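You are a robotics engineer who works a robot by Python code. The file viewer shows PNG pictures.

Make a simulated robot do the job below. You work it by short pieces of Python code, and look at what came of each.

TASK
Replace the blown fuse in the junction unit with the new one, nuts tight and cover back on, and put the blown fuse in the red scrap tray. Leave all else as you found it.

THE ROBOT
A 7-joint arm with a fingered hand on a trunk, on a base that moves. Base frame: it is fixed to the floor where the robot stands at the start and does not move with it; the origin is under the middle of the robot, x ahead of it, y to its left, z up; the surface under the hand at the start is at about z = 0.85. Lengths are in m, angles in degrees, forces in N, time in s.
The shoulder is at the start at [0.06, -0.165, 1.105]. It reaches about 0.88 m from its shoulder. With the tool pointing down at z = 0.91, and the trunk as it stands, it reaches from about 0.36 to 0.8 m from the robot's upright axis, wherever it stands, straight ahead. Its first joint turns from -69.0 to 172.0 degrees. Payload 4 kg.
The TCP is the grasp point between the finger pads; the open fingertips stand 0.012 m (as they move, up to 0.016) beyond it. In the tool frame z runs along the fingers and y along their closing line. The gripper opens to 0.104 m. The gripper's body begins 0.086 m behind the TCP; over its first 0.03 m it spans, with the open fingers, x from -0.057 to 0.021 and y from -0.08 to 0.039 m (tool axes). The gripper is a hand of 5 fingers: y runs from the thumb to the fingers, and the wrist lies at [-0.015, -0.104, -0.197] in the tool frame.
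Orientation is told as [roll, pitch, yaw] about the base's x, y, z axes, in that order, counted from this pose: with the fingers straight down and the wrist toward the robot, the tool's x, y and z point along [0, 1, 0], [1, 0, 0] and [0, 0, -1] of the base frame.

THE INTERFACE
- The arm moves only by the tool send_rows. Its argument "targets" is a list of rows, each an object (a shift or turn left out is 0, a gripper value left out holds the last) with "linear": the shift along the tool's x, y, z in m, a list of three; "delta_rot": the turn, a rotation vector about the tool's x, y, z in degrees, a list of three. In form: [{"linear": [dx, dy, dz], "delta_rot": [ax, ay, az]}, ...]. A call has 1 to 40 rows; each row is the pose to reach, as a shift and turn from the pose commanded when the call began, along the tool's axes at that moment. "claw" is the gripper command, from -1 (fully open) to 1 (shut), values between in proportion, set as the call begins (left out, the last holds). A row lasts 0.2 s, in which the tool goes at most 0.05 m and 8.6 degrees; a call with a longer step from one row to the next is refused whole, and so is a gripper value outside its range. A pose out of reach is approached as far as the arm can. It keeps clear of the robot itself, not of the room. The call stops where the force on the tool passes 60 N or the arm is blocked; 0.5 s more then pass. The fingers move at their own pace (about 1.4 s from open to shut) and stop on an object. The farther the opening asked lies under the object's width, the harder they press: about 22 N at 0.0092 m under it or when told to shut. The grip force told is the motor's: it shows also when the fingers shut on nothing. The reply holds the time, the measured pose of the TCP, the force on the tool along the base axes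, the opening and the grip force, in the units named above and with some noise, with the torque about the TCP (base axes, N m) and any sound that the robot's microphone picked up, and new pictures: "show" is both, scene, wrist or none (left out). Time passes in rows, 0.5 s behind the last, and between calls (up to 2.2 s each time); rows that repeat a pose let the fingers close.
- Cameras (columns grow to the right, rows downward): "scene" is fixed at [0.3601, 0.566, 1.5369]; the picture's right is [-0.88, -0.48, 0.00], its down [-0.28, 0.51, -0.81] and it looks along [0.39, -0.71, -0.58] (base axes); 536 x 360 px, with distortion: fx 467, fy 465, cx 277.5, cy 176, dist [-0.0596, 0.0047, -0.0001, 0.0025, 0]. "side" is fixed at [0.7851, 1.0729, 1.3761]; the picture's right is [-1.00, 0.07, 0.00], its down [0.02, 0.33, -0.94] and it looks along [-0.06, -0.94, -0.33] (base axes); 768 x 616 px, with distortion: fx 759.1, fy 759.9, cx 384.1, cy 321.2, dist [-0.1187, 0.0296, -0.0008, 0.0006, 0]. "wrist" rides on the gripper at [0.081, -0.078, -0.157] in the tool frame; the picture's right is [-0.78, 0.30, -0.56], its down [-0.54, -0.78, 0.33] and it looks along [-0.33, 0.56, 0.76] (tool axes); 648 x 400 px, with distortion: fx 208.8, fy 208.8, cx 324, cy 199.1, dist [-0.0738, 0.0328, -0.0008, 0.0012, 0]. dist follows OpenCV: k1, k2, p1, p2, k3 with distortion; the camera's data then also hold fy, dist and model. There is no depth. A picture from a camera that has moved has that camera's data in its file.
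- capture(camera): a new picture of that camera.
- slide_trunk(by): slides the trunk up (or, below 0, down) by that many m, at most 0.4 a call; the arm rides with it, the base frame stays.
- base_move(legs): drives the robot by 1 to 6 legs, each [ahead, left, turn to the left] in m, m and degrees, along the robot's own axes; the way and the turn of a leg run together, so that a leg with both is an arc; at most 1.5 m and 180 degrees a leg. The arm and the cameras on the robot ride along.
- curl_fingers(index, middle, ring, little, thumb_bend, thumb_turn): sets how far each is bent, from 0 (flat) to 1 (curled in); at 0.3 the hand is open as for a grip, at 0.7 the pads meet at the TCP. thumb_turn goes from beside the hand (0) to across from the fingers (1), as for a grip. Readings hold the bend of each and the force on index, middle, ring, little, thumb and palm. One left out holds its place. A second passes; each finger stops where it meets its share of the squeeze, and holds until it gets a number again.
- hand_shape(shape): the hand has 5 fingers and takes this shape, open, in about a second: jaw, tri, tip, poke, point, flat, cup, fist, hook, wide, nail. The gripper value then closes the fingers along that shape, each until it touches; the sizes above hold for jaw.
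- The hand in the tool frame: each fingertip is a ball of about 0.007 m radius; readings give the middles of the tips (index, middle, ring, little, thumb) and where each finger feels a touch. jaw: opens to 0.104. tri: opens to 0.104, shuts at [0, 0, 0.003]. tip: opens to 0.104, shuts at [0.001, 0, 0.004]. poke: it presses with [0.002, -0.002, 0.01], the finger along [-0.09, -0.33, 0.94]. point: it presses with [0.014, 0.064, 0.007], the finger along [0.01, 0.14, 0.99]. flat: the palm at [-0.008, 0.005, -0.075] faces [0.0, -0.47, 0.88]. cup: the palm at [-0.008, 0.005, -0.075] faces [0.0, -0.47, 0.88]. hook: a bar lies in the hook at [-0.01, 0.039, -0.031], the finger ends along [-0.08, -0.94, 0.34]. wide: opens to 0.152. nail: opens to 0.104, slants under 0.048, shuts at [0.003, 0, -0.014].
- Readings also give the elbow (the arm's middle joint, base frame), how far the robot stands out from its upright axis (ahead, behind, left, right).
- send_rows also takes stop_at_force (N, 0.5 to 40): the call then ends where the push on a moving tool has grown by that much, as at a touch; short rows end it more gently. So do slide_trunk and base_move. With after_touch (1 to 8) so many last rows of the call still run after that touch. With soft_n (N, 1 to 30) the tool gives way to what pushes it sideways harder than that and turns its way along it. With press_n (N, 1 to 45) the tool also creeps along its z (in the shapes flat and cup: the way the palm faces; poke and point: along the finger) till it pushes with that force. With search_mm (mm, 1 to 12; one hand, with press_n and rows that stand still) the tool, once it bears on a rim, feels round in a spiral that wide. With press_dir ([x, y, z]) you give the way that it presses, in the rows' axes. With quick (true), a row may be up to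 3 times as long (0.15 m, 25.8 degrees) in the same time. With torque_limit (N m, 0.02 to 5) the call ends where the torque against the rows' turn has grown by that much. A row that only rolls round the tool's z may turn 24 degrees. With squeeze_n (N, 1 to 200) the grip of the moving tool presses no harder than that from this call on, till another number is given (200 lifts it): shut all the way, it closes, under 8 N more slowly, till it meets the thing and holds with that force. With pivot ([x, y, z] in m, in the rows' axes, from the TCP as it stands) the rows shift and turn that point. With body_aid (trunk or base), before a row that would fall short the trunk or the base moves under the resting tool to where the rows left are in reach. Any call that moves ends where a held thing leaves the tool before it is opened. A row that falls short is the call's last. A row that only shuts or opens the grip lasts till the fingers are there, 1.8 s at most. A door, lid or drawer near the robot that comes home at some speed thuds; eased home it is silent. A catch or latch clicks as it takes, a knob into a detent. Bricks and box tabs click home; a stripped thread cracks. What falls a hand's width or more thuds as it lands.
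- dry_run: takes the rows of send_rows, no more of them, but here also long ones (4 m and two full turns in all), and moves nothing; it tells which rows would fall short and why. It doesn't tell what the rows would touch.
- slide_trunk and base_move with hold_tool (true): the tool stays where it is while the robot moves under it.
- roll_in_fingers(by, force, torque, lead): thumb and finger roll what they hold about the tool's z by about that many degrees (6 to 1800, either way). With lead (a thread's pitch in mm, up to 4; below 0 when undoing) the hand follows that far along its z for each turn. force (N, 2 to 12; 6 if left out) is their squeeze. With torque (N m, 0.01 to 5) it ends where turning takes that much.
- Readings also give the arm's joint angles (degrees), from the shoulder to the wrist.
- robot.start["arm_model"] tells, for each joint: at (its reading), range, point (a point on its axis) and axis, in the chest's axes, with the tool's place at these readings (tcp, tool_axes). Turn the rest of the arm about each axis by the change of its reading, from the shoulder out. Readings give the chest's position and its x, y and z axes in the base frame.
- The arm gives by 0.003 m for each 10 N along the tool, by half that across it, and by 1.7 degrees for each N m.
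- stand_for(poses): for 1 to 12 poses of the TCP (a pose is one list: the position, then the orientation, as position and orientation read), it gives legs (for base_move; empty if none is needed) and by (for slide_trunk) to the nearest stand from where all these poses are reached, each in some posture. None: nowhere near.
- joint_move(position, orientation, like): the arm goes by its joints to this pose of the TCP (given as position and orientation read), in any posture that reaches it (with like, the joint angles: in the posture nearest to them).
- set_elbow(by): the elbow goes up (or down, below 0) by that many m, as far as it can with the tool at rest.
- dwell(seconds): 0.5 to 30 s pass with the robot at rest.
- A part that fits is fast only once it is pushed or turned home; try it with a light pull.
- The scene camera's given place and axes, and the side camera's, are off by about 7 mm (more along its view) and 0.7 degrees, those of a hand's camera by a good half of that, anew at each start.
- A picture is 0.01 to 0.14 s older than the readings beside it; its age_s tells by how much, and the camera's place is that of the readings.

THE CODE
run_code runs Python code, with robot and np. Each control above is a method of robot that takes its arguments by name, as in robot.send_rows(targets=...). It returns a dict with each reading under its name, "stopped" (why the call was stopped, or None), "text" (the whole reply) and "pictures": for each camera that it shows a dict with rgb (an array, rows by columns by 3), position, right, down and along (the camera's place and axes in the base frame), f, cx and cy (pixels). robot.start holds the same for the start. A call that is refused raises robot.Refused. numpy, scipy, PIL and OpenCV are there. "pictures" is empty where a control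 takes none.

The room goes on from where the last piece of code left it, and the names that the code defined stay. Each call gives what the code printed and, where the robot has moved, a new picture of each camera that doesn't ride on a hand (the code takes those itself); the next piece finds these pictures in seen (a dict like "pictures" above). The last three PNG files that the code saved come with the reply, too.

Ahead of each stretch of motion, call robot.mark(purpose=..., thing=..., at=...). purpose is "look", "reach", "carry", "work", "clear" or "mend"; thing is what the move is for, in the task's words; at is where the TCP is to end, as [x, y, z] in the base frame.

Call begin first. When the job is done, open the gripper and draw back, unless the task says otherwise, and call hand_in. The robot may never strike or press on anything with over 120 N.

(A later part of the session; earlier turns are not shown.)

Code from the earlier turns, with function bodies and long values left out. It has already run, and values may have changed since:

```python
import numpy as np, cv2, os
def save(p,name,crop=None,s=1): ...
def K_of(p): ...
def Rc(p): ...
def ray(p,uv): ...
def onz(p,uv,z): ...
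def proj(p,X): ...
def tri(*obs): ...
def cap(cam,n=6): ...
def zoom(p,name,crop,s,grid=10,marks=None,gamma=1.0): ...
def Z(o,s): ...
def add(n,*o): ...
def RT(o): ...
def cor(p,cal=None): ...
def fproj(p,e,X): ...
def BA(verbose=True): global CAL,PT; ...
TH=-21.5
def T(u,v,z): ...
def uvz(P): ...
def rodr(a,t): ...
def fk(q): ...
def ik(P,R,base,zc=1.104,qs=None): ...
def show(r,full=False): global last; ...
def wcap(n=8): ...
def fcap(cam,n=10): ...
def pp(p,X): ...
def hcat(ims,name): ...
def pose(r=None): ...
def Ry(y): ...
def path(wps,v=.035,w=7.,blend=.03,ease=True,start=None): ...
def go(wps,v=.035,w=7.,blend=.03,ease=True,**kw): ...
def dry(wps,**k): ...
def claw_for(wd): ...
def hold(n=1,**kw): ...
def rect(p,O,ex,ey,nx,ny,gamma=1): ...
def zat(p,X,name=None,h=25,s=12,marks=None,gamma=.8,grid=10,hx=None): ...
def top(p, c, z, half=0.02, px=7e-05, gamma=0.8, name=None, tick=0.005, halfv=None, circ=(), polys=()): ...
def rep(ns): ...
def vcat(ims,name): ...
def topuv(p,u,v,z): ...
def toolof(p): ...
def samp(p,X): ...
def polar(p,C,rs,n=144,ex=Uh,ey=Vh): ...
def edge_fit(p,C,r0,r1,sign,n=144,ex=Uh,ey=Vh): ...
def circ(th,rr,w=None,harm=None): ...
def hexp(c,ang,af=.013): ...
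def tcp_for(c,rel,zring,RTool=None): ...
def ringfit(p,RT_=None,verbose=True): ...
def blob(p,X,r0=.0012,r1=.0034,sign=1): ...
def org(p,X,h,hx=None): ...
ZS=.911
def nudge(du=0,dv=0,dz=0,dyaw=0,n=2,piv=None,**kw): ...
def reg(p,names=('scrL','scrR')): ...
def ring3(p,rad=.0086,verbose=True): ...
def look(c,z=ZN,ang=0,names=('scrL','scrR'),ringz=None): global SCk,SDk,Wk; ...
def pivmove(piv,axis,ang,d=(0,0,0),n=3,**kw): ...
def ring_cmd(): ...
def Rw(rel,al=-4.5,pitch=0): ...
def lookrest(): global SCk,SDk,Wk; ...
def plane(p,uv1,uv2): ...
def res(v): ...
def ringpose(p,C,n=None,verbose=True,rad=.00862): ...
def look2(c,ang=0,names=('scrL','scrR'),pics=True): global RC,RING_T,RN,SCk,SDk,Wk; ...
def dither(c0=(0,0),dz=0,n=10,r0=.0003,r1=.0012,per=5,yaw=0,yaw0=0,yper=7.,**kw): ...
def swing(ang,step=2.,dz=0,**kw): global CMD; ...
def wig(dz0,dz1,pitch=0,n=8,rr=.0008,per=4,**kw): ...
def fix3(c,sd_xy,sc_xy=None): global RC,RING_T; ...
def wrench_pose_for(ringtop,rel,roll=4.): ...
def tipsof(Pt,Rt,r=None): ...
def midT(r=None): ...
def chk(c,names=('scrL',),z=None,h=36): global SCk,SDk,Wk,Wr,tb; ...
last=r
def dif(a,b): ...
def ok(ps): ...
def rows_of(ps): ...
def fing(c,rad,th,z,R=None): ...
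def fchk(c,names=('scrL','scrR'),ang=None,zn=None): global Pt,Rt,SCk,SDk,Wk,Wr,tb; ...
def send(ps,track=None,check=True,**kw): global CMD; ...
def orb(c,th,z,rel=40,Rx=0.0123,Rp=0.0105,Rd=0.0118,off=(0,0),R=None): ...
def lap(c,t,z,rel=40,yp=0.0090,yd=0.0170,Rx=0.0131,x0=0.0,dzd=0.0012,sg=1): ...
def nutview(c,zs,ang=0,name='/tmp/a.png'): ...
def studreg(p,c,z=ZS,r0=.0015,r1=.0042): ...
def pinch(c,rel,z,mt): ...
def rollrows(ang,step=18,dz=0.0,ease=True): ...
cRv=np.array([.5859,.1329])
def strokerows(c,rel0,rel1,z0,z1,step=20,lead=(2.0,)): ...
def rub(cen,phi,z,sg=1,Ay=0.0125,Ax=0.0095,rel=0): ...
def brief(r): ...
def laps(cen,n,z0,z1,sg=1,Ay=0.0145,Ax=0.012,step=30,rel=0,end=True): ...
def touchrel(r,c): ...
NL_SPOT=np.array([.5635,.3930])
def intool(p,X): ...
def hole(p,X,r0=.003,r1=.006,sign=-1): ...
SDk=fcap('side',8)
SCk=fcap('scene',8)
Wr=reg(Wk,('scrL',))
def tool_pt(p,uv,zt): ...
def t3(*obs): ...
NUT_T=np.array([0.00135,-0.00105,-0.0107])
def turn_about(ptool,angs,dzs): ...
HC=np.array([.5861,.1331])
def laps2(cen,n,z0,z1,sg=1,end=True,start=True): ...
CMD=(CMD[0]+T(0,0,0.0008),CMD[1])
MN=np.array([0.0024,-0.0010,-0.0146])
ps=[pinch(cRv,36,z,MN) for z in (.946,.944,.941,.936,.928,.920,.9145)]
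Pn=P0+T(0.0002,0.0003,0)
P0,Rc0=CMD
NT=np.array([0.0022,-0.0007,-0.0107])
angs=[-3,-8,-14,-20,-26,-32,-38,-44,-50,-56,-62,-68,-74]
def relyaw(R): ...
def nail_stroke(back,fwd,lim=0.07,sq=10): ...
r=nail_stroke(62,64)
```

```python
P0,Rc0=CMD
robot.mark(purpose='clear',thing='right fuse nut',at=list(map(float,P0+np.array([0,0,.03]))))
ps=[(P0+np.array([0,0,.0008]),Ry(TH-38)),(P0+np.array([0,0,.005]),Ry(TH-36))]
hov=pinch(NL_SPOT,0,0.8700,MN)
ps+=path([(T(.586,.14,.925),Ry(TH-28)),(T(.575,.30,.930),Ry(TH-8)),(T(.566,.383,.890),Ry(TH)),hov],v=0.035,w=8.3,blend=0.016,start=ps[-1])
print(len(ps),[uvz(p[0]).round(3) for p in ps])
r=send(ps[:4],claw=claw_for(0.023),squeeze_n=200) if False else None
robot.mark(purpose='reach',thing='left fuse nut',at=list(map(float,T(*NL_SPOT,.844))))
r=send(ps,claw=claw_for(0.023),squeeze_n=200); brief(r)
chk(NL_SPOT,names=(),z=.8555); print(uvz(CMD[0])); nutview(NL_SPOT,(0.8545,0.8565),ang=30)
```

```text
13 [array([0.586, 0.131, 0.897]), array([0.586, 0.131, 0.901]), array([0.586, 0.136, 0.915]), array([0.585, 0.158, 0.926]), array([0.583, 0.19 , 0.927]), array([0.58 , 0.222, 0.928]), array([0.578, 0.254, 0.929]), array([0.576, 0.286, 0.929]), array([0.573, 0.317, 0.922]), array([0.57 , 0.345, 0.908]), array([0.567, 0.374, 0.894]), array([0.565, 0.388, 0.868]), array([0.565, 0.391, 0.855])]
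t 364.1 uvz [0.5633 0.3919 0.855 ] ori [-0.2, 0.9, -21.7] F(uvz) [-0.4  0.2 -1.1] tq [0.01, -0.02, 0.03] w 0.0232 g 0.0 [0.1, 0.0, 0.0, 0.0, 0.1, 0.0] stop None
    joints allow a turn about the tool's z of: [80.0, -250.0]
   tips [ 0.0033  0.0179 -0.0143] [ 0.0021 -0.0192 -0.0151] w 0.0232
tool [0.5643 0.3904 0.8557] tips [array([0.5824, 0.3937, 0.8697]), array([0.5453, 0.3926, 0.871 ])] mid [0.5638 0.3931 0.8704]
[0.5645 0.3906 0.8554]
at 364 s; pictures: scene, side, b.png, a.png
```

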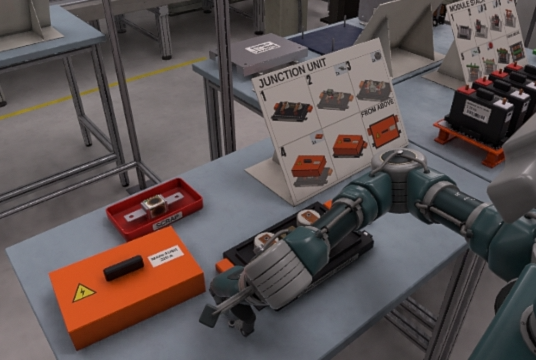

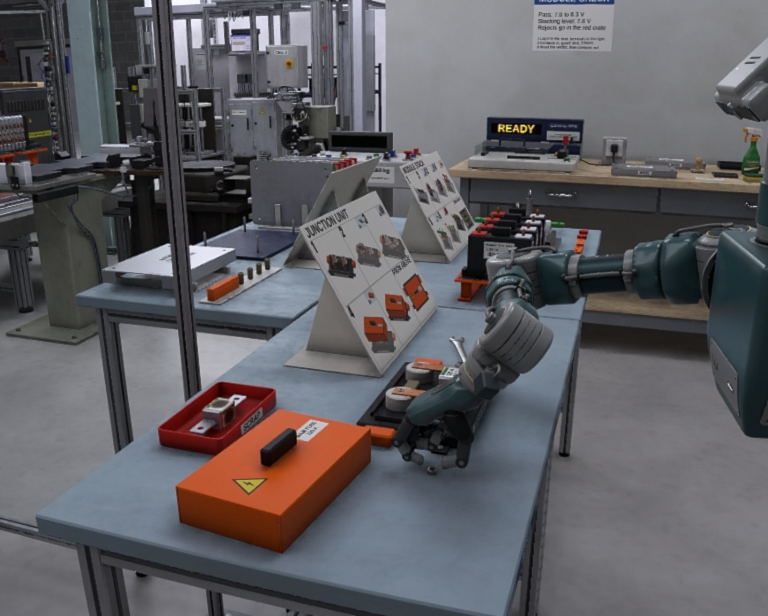

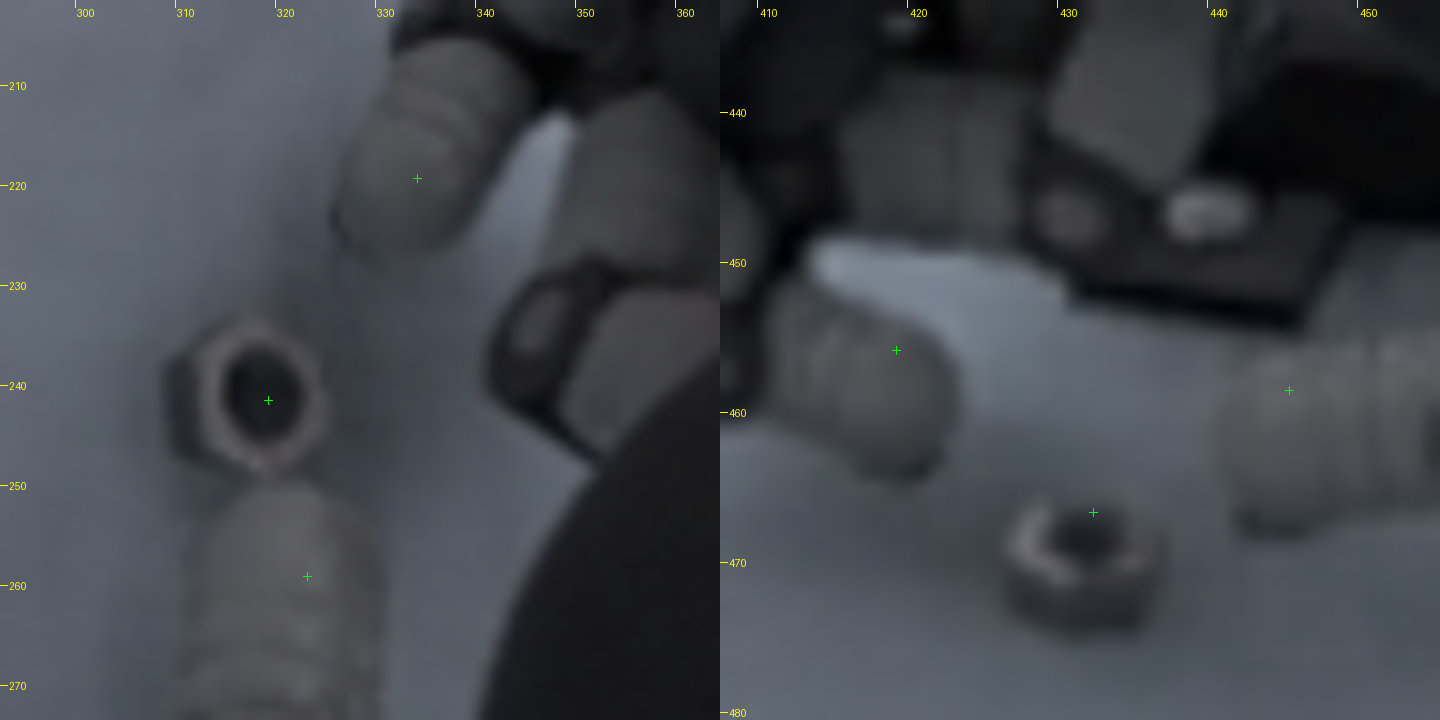

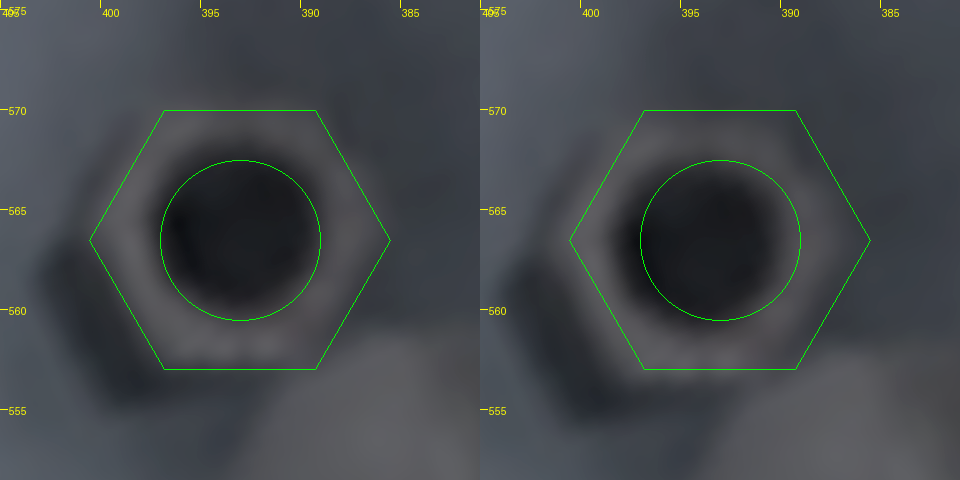

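```python
P0,Rc0=CMD
Pn=P0+T(0.0003,0.0002,0)
r=send([(Pn+np.array([0,0,-dz]),Rc0) for dz in (0.003,0.006,0.009,0.011,0.013,0.015,0.017)],stop_at_force=2.5); brief(r)
Pc=CMD
r=send([CMD],claw=1,squeeze_n=5,press_n=2.5); brief(r)
print('cmd before',uvz(Pc[0]),'after',uvz(CMD[0]))
P0,Rc0=CMD[0],Pc[1]; CMD=(P0,Rc0)
cL3=np.array([.5858,.2457])
hov=pinch(cL3,0,0.9200,NUT_T)
ps=[(P0+np.array([0,0,dz]),Rc0) for dz in (0.006,0.015)]
ps+=path([(T(.567,.385,.885),Ry(TH)),(T(.578,.31,.920),Ry(TH)),(hov[0]+T(0,.005,.006),Ry(TH)),hov],v=0.03,blend=0.012,start=ps[-1])
robot.mark(purpose='carry',thing='left fuse nut',at=list(map(float,hov[0]-np.array([0,0,.009]))))
r=send(ps); brief(r)
chk(cL3,h=24); print(uvz(CMD[0]))
Pt,Rt=toolof(Wr); Xn=Pt+Rt@NUT_T; print('nut by pic',uvz(Xn))
hcat([top(Wr,cL3,z,half=0.014,px=5e-5,circ=[(*cL3,.004)]) for z in (.8995,Xn[2])],'/tmp/a.png')
hcat([zat(SDk,T(*cL3,.915),h=14,s=24,marks=np.array([T(*cL3,ZS),Xn])),zat(SCk,T(*cL3,.915),h=14,s=24,marks=np.array([T(*cL3,ZS),Xn]))],'/tmp/c.png')
```

```text
t 365.9 uvz [0.5639 0.3905 0.8422] ori [-0.2, 0.9, -21.7] F(uvz) [-0.6  0.4  1.2] tq [0.02, 0.0, 0.0] w 0.0234 g 0.1 [1.3, 0.1, 0.0, 0.0, 0.1, 0.0] stop stopped in row 6: the force on the tool changed by as much as was asked; the commanded pose now lies on the row's line, as far along as the tool got
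    touch: [[0.0063, 0.0157, -0.0068], -, -, -, -] | joints allow a turn about the tool's z of: [80.0, -250.0] | stopped in row 6: the force on the tool changed by as much as was asked; the commanded pose now lies on the row's line, as far along as the tool got
   tips [ 0.0026  0.0191 -0.0137] [ 0.0021 -0.0192 -0.0151] w 0.0234
t 367.8 uvz [0.5639 0.3906 0.8421] ori [-0.2, 0.7, -21.8] F(uvz) [-0.  -0.5  3. ] tq [-0.02, -0.03, -0.01] w 0.0098 g 5.1 [6.3, 0.0, 0.0, 0.0, 3.8, 0.1] stop None
    touch: [[0.0052, 0.009, -0.0105], -, -, -, [0.0028, -0.008, -0.0132]] | joints allow a turn about the tool's z of: [80.0, -250.0]
   tips [ 0.0033  0.0111 -0.0142] [ 0.0032 -0.0134 -0.0156] w 0.0098
cmd before [0.5648 0.3908 0.8422] after [0.56386546 0.39063899 0.8421    ]
t 370.2 uvz [0.588  0.2446 0.9102] ori [-0.3, 0.4, -21.6] F(uvz) [-0.2  0.2  2.5] tq [0.0, -0.01, 0.01] w 0.0083 g 5.0 [4.2, 0.0, 0.0, 0.0, 5.1, 0.0] stop None
    touch: [[0.0022, 0.0058, -0.0094], -, -, -, [0.0018, -0.0071, -0.0091]] | joints allow a turn about the tool's z of: [90.0, -240.0]
   tips [ 0.0031  0.0095 -0.0144] [ 0.0019 -0.0132 -0.0145] w 0.0083
  scrL [ 1.48 -1.49] 2.09
tool [0.5868 0.2452 0.9112] tips [array([0.5964, 0.2484, 0.9255]), array([0.5737, 0.2472, 0.9258])] mid [0.585  0.2478 0.9257]
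[0.58685 0.24435 0.9093 ]
nut by pic [0.58579642 0.24662764 0.9219291 ]
at 370 s; pictures: scene, side, b.png, a.png, c.png
```

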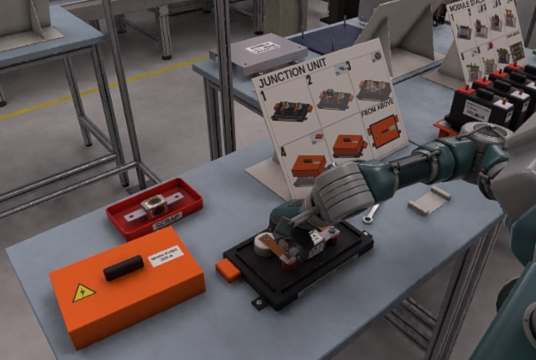

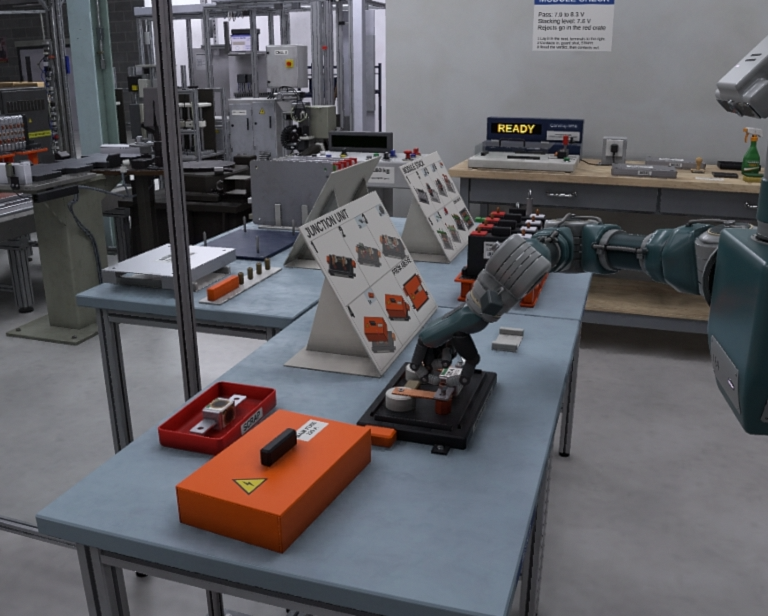

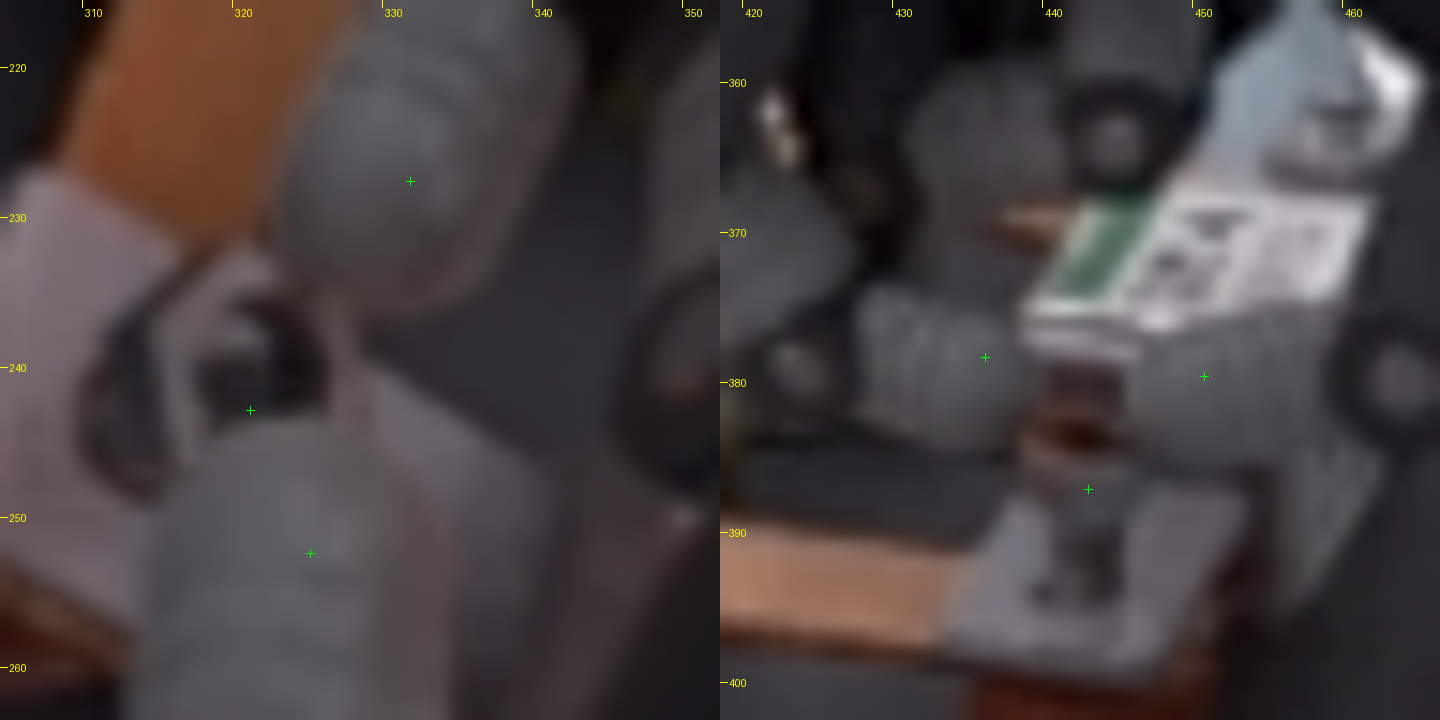

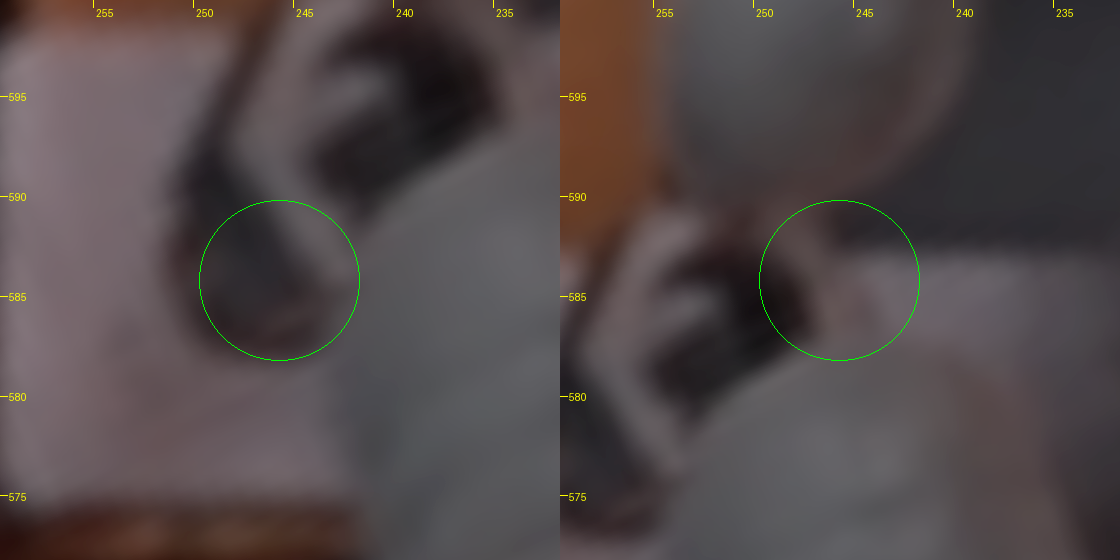

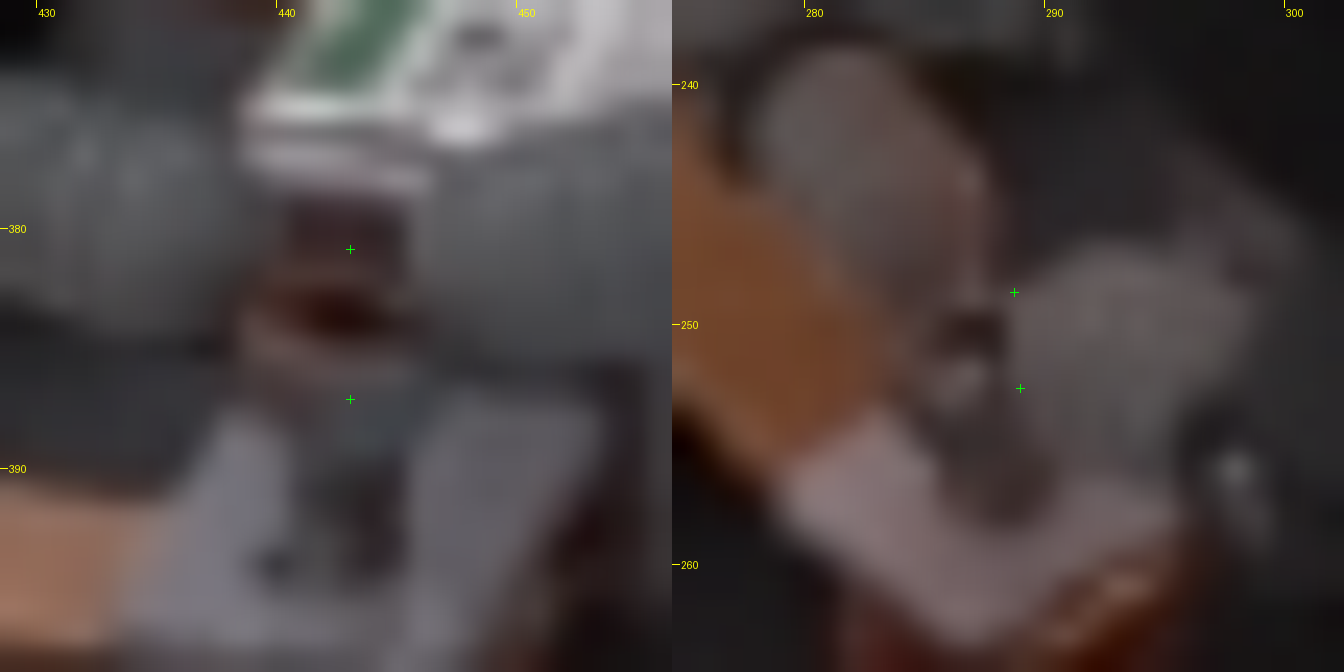

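```python
Xn=t3((SDk,(442.5,383.6)),(SCk,(286.9,251.0)),(Wr,(321.9,240.3))); print('nut',uvz(Xn).round(4), Rt.T@(Xn-Pt))
print(uvz(t3((SDk,(442.5,383.6)),(Wr,(321.9,240.3)))).round(4))
print('stud foot',uvz(onz(cor(Wr),(314.8,243.4),.8995)).round(4))
Wk=wcap(16); SDk=fcap('side',16)
hcat([zat(Wk,Xn,h=16,s=22,gamma=0.6),zat(SDk,Xn,h=12,s=29,gamma=0.6)],'/tmp/b.png')
r=robot.dwell(seconds=0.5) if False else None
print(last['text'])
```

```text
nut [0.5854 0.2505 0.9189] [ 0.00526451 -0.00146128 -0.00768123]
[0.5854 0.2496 0.9184]
stud foot [0.5873 0.2459 0.8995]
clock: 370.2
position: [0.6367, 0.0121, 0.9102]
orientation: [-0.3, 0.4, -21.6]
wrist_force: [-0.1, 0.3, 2.5]
torque: [0.0, -0.01, 0.01]
gripper_width: 0.0083
finger_force: 5.0
shape: nail
bend: [0.75, 1.0, 1.0, 1.0, 0.5, 1.0]
finger forces: [4.2, 0.0, 0.0, 0.0, 5.1, 0.0]
fingertips: [[0.0031, 0.0095, -0.0144], [-0.0085, -0.0036, -0.0568], [-0.0248, -0.0053, -0.0636], [-0.0372, -0.0061, -0.0704], [0.0019, -0.0132, -0.0145]]
touch: [[0.0022, 0.0058, -0.0094], -, -, -, [0.0018, -0.0071, -0.0091]]
joint angles: [77.8, 54.0, -77.8, 130.7, 49.5, -92.2, 81.5]
elbow: [0.3699, -0.2338, 1.0762]
joints allow a turn about the tool's z of: [90.0, -240.0]
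trunk travel left (down, up): [-0.609, 0.301]
robot x, y, heading: [0.2055, 0.2461, -12.9]
stands out: [0.531, 0.24, 0.24, 0.5]
chest position: [0.2029, 0.2418, 1.1166]
chest axes: [[0.9749, -0.2224, -0.0019], [0.2224, 0.9749, 0.0027], [0.0013, -0.003, 1.0]]
at 370 s; pictures: b.png
```

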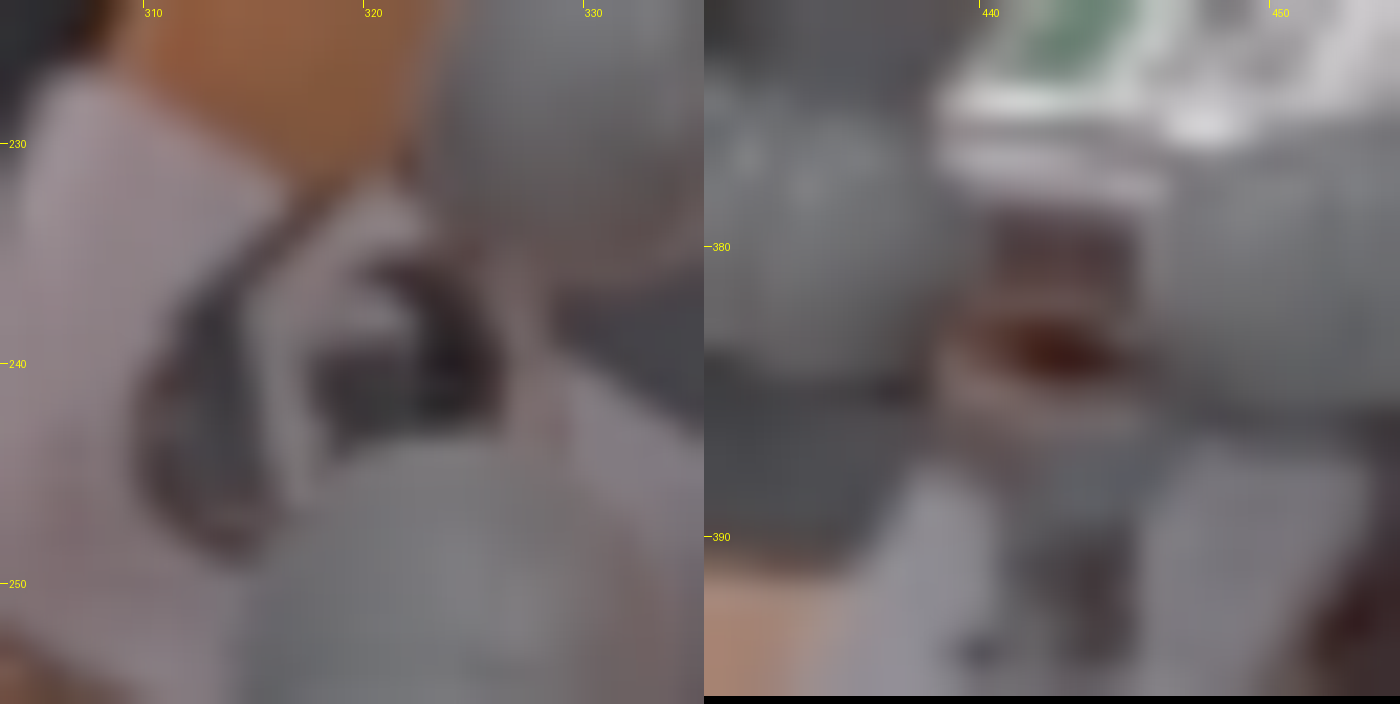

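```python
NUT_T=Rt.T@(Xn-Pt)
P0,Rc0=CMD
r=send([(P0+T(0,-0.0005,0.0018),Rc0),(P0+T(0.0006,-0.0040,0.0018),Rc0),(P0+T(0.0006,-0.0040,0.0012),Rc0)]); brief(r)
chk(cL3,h=24); print(uvz(CMD[0]))
Pt,Rt=toolof(Wr); Xn=Pt+Rt@NUT_T; print('nut by pic',uvz(Xn))
hcat([top(Wr,cL3,z,half=0.014,px=5e-5,circ=[(*cL3,.004)]) for z in (.8995,Xn[2])],'/tmp/a.png')
hcat([zat(SDk,T(*cL3,.915),h=14,s=24,marks=np.array([T(*cL3,ZS),Xn])),zat(SCk,T(*cL3,.915),h=14,s=24,marks=np.array([T(*cL3,ZS),Xn]))],'/tmp/c.png')
```

```text
t 371.2 uvz [0.5881 0.2406 0.9118] ori [-0.3, 0.5, -21.8] F(uvz) [ 1.2 -0.5 -0.8] tq [-0.03, 0.0, 0.02] w 0.0079 g 5.2 [3.1, 0.1, 0.0, 0.0, 3.6, 0.0] stop None
    touch: [[0.002, 0.0048, -0.0095], -, -, -, [0.0016, -0.0086, -0.008]] | joints allow a turn about the tool's z of: [90.0, -240.0]
   tips [ 0.0031  0.0095 -0.0144] [ 0.0027 -0.0123 -0.0153] w 0.0079
  scrL [-0.12 -0.15] 1.97
tool [0.5878 0.241  0.9104] tips [array([0.5975, 0.2442, 0.9247]), array([0.5757, 0.2439, 0.9258])] mid [0.5866 0.2441 0.9252]
[0.58745 0.24035 0.9105 ]
nut by pic [0.58646736 0.2463708  0.91801892]
at 371 s; pictures: scene, side, b.png, a.png, c.png
```

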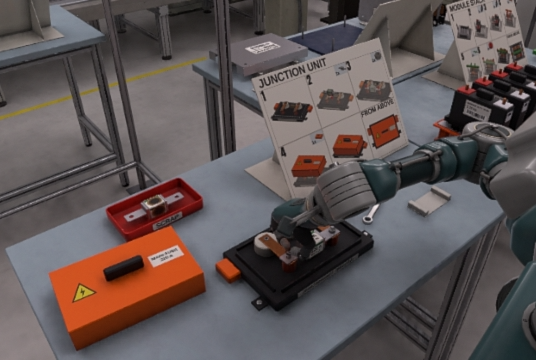

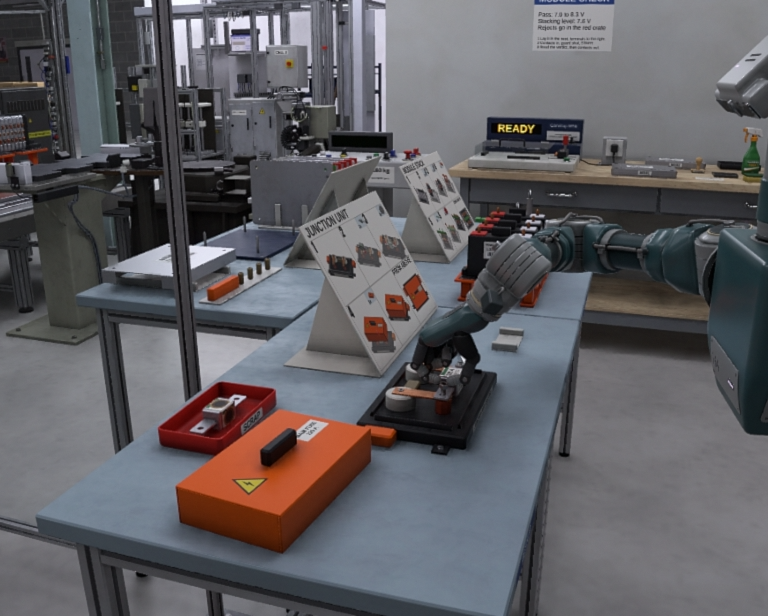

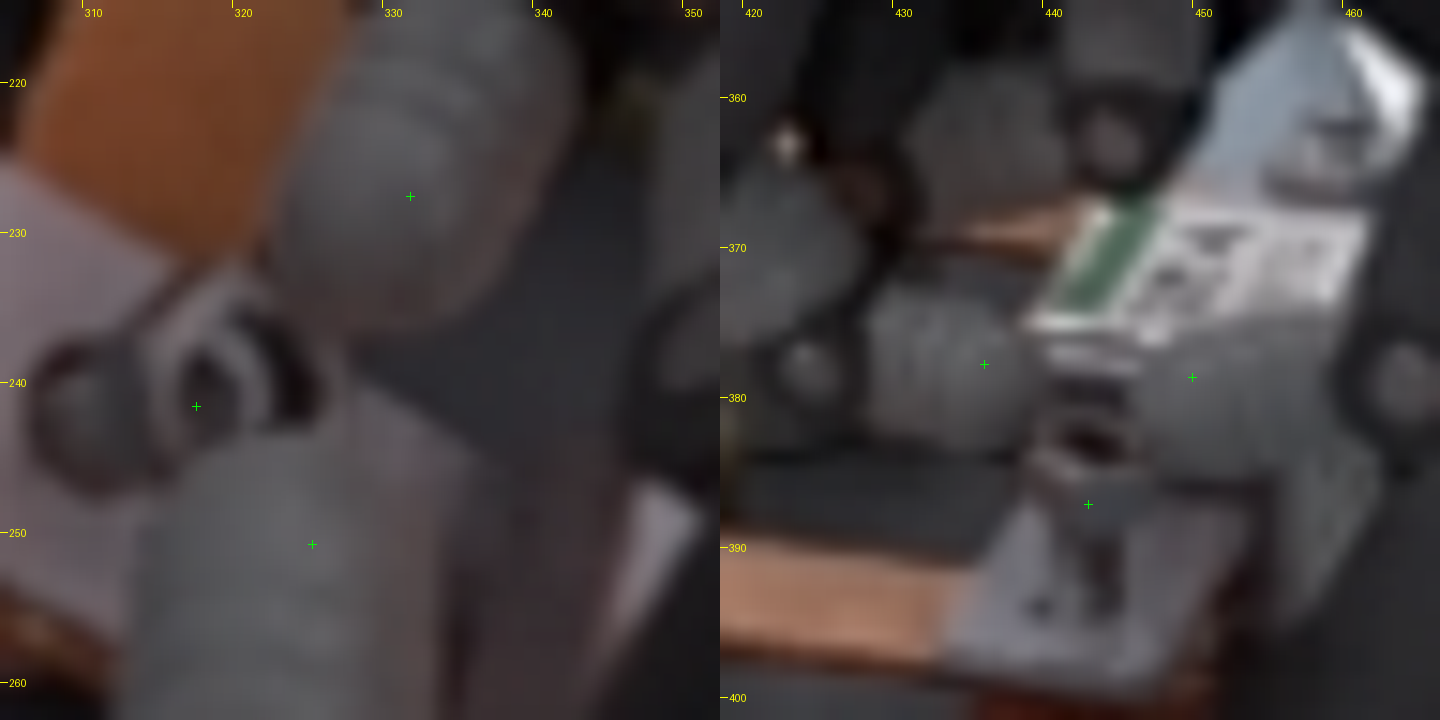

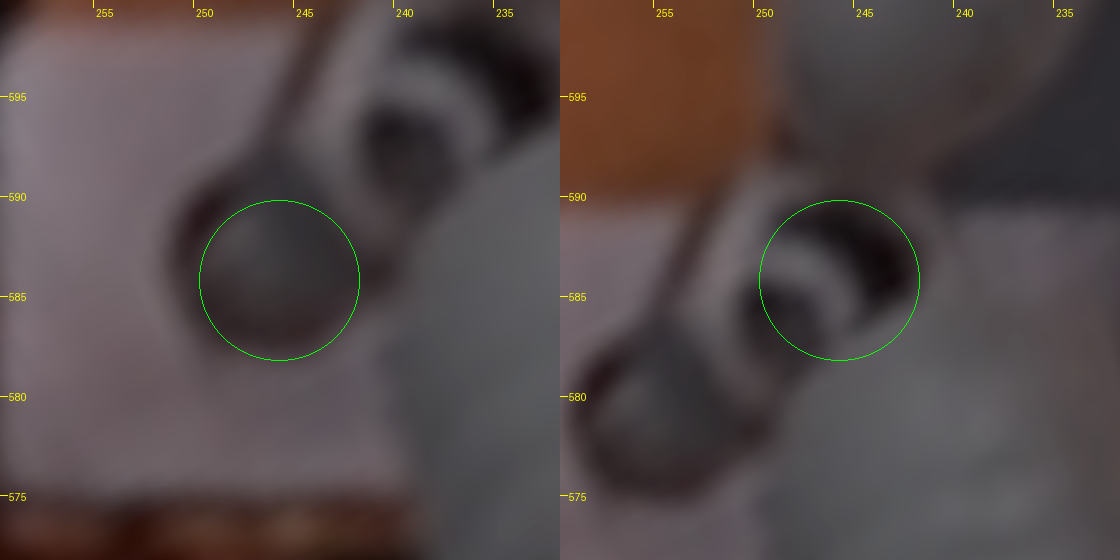

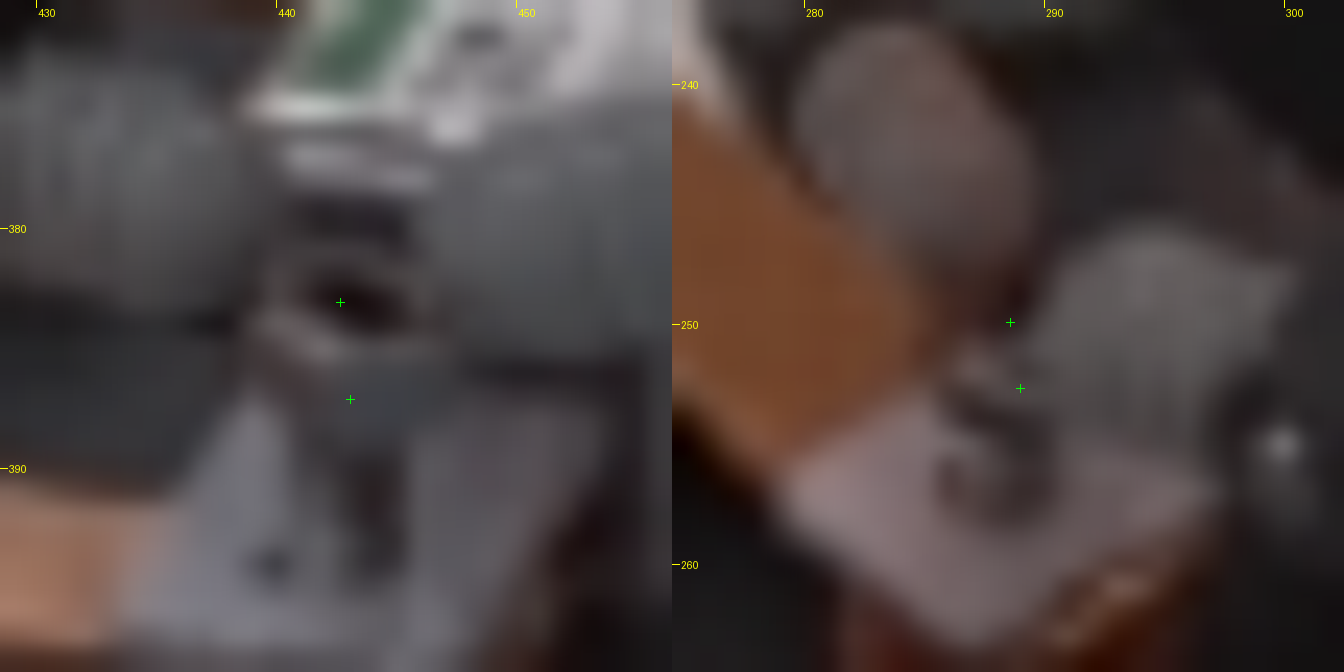

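```python
P0,Rc0=CMD
Pn=P0+T(-0.0013,0.0003,0)
ps=[(Pn+np.array([0,0,-dz]),Rc0) for dz in (0.0005,0.0015,0.003,0.0045,0.006,0.0075,0.009,0.0105)]
r=send(ps,stop_at_force=2.5); brief(r)
chk(cL3,h=24); print(uvz(CMD[0]))
Pt,Rt=toolof(Wr); Xn=Pt+Rt@NUT_T; print('nut by pic',uvz(Xn))
hcat([top(Wr,cL3,z,half=0.014,px=5e-5,circ=[(*cL3,.004)]) for z in (.911,Xn[2])],'/tmp/a.png')
hcat([zat(SDk,T(*cL3,.915),h=14,s=24,marks=np.array([T(*cL3,ZS),Xn])),zat(SCk,T(*cL3,.915),h=14,s=24,marks=np.array([T(*cL3,ZS),Xn]))],'/tmp/c.png')
```

```text
t 373.0 uvz [0.5868 0.2407 0.9074] ori [-0.3, 0.5, -21.8] F(uvz) [ 1.8 -1.6 -0.5] tq [0.0, 0.03, -0.02] w 0.0073 g 5.0 [4.5, 0.0, 0.0, 0.0, 2.4, 0.1] stop stopped in row 6: the force on the tool changed by as much as was asked; the commanded pose now lies on the row's line, as far along as the tool got
    touch: [[0.0018, 0.0052, -0.0075], -, -, -, [0.0021, -0.0077, -0.0067]] | joints allow a turn about the tool's z of: [90.0, -240.0] | stopped in row 6: the force on the tool changed by as much as was asked; the commanded pose now lies on the row's line, as far along as the tool got
   tips [ 0.0025  0.0107 -0.0126] [ 0.0027 -0.0123 -0.0153] w 0.0073
  scrL [-1.16 -0.89] 1.99
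tool [0.5868 0.2416 0.9065] tips [array([0.5976, 0.2442, 0.919 ]), array([0.5746, 0.2445, 0.9219])] mid [0.5861 0.2443 0.9205]
[0.58615 0.24065 0.90675]
nut by pic [0.58541109 0.24691966 0.91419362]
at 373 s; pictures: scene, side, b.png, a.png, c.png
```

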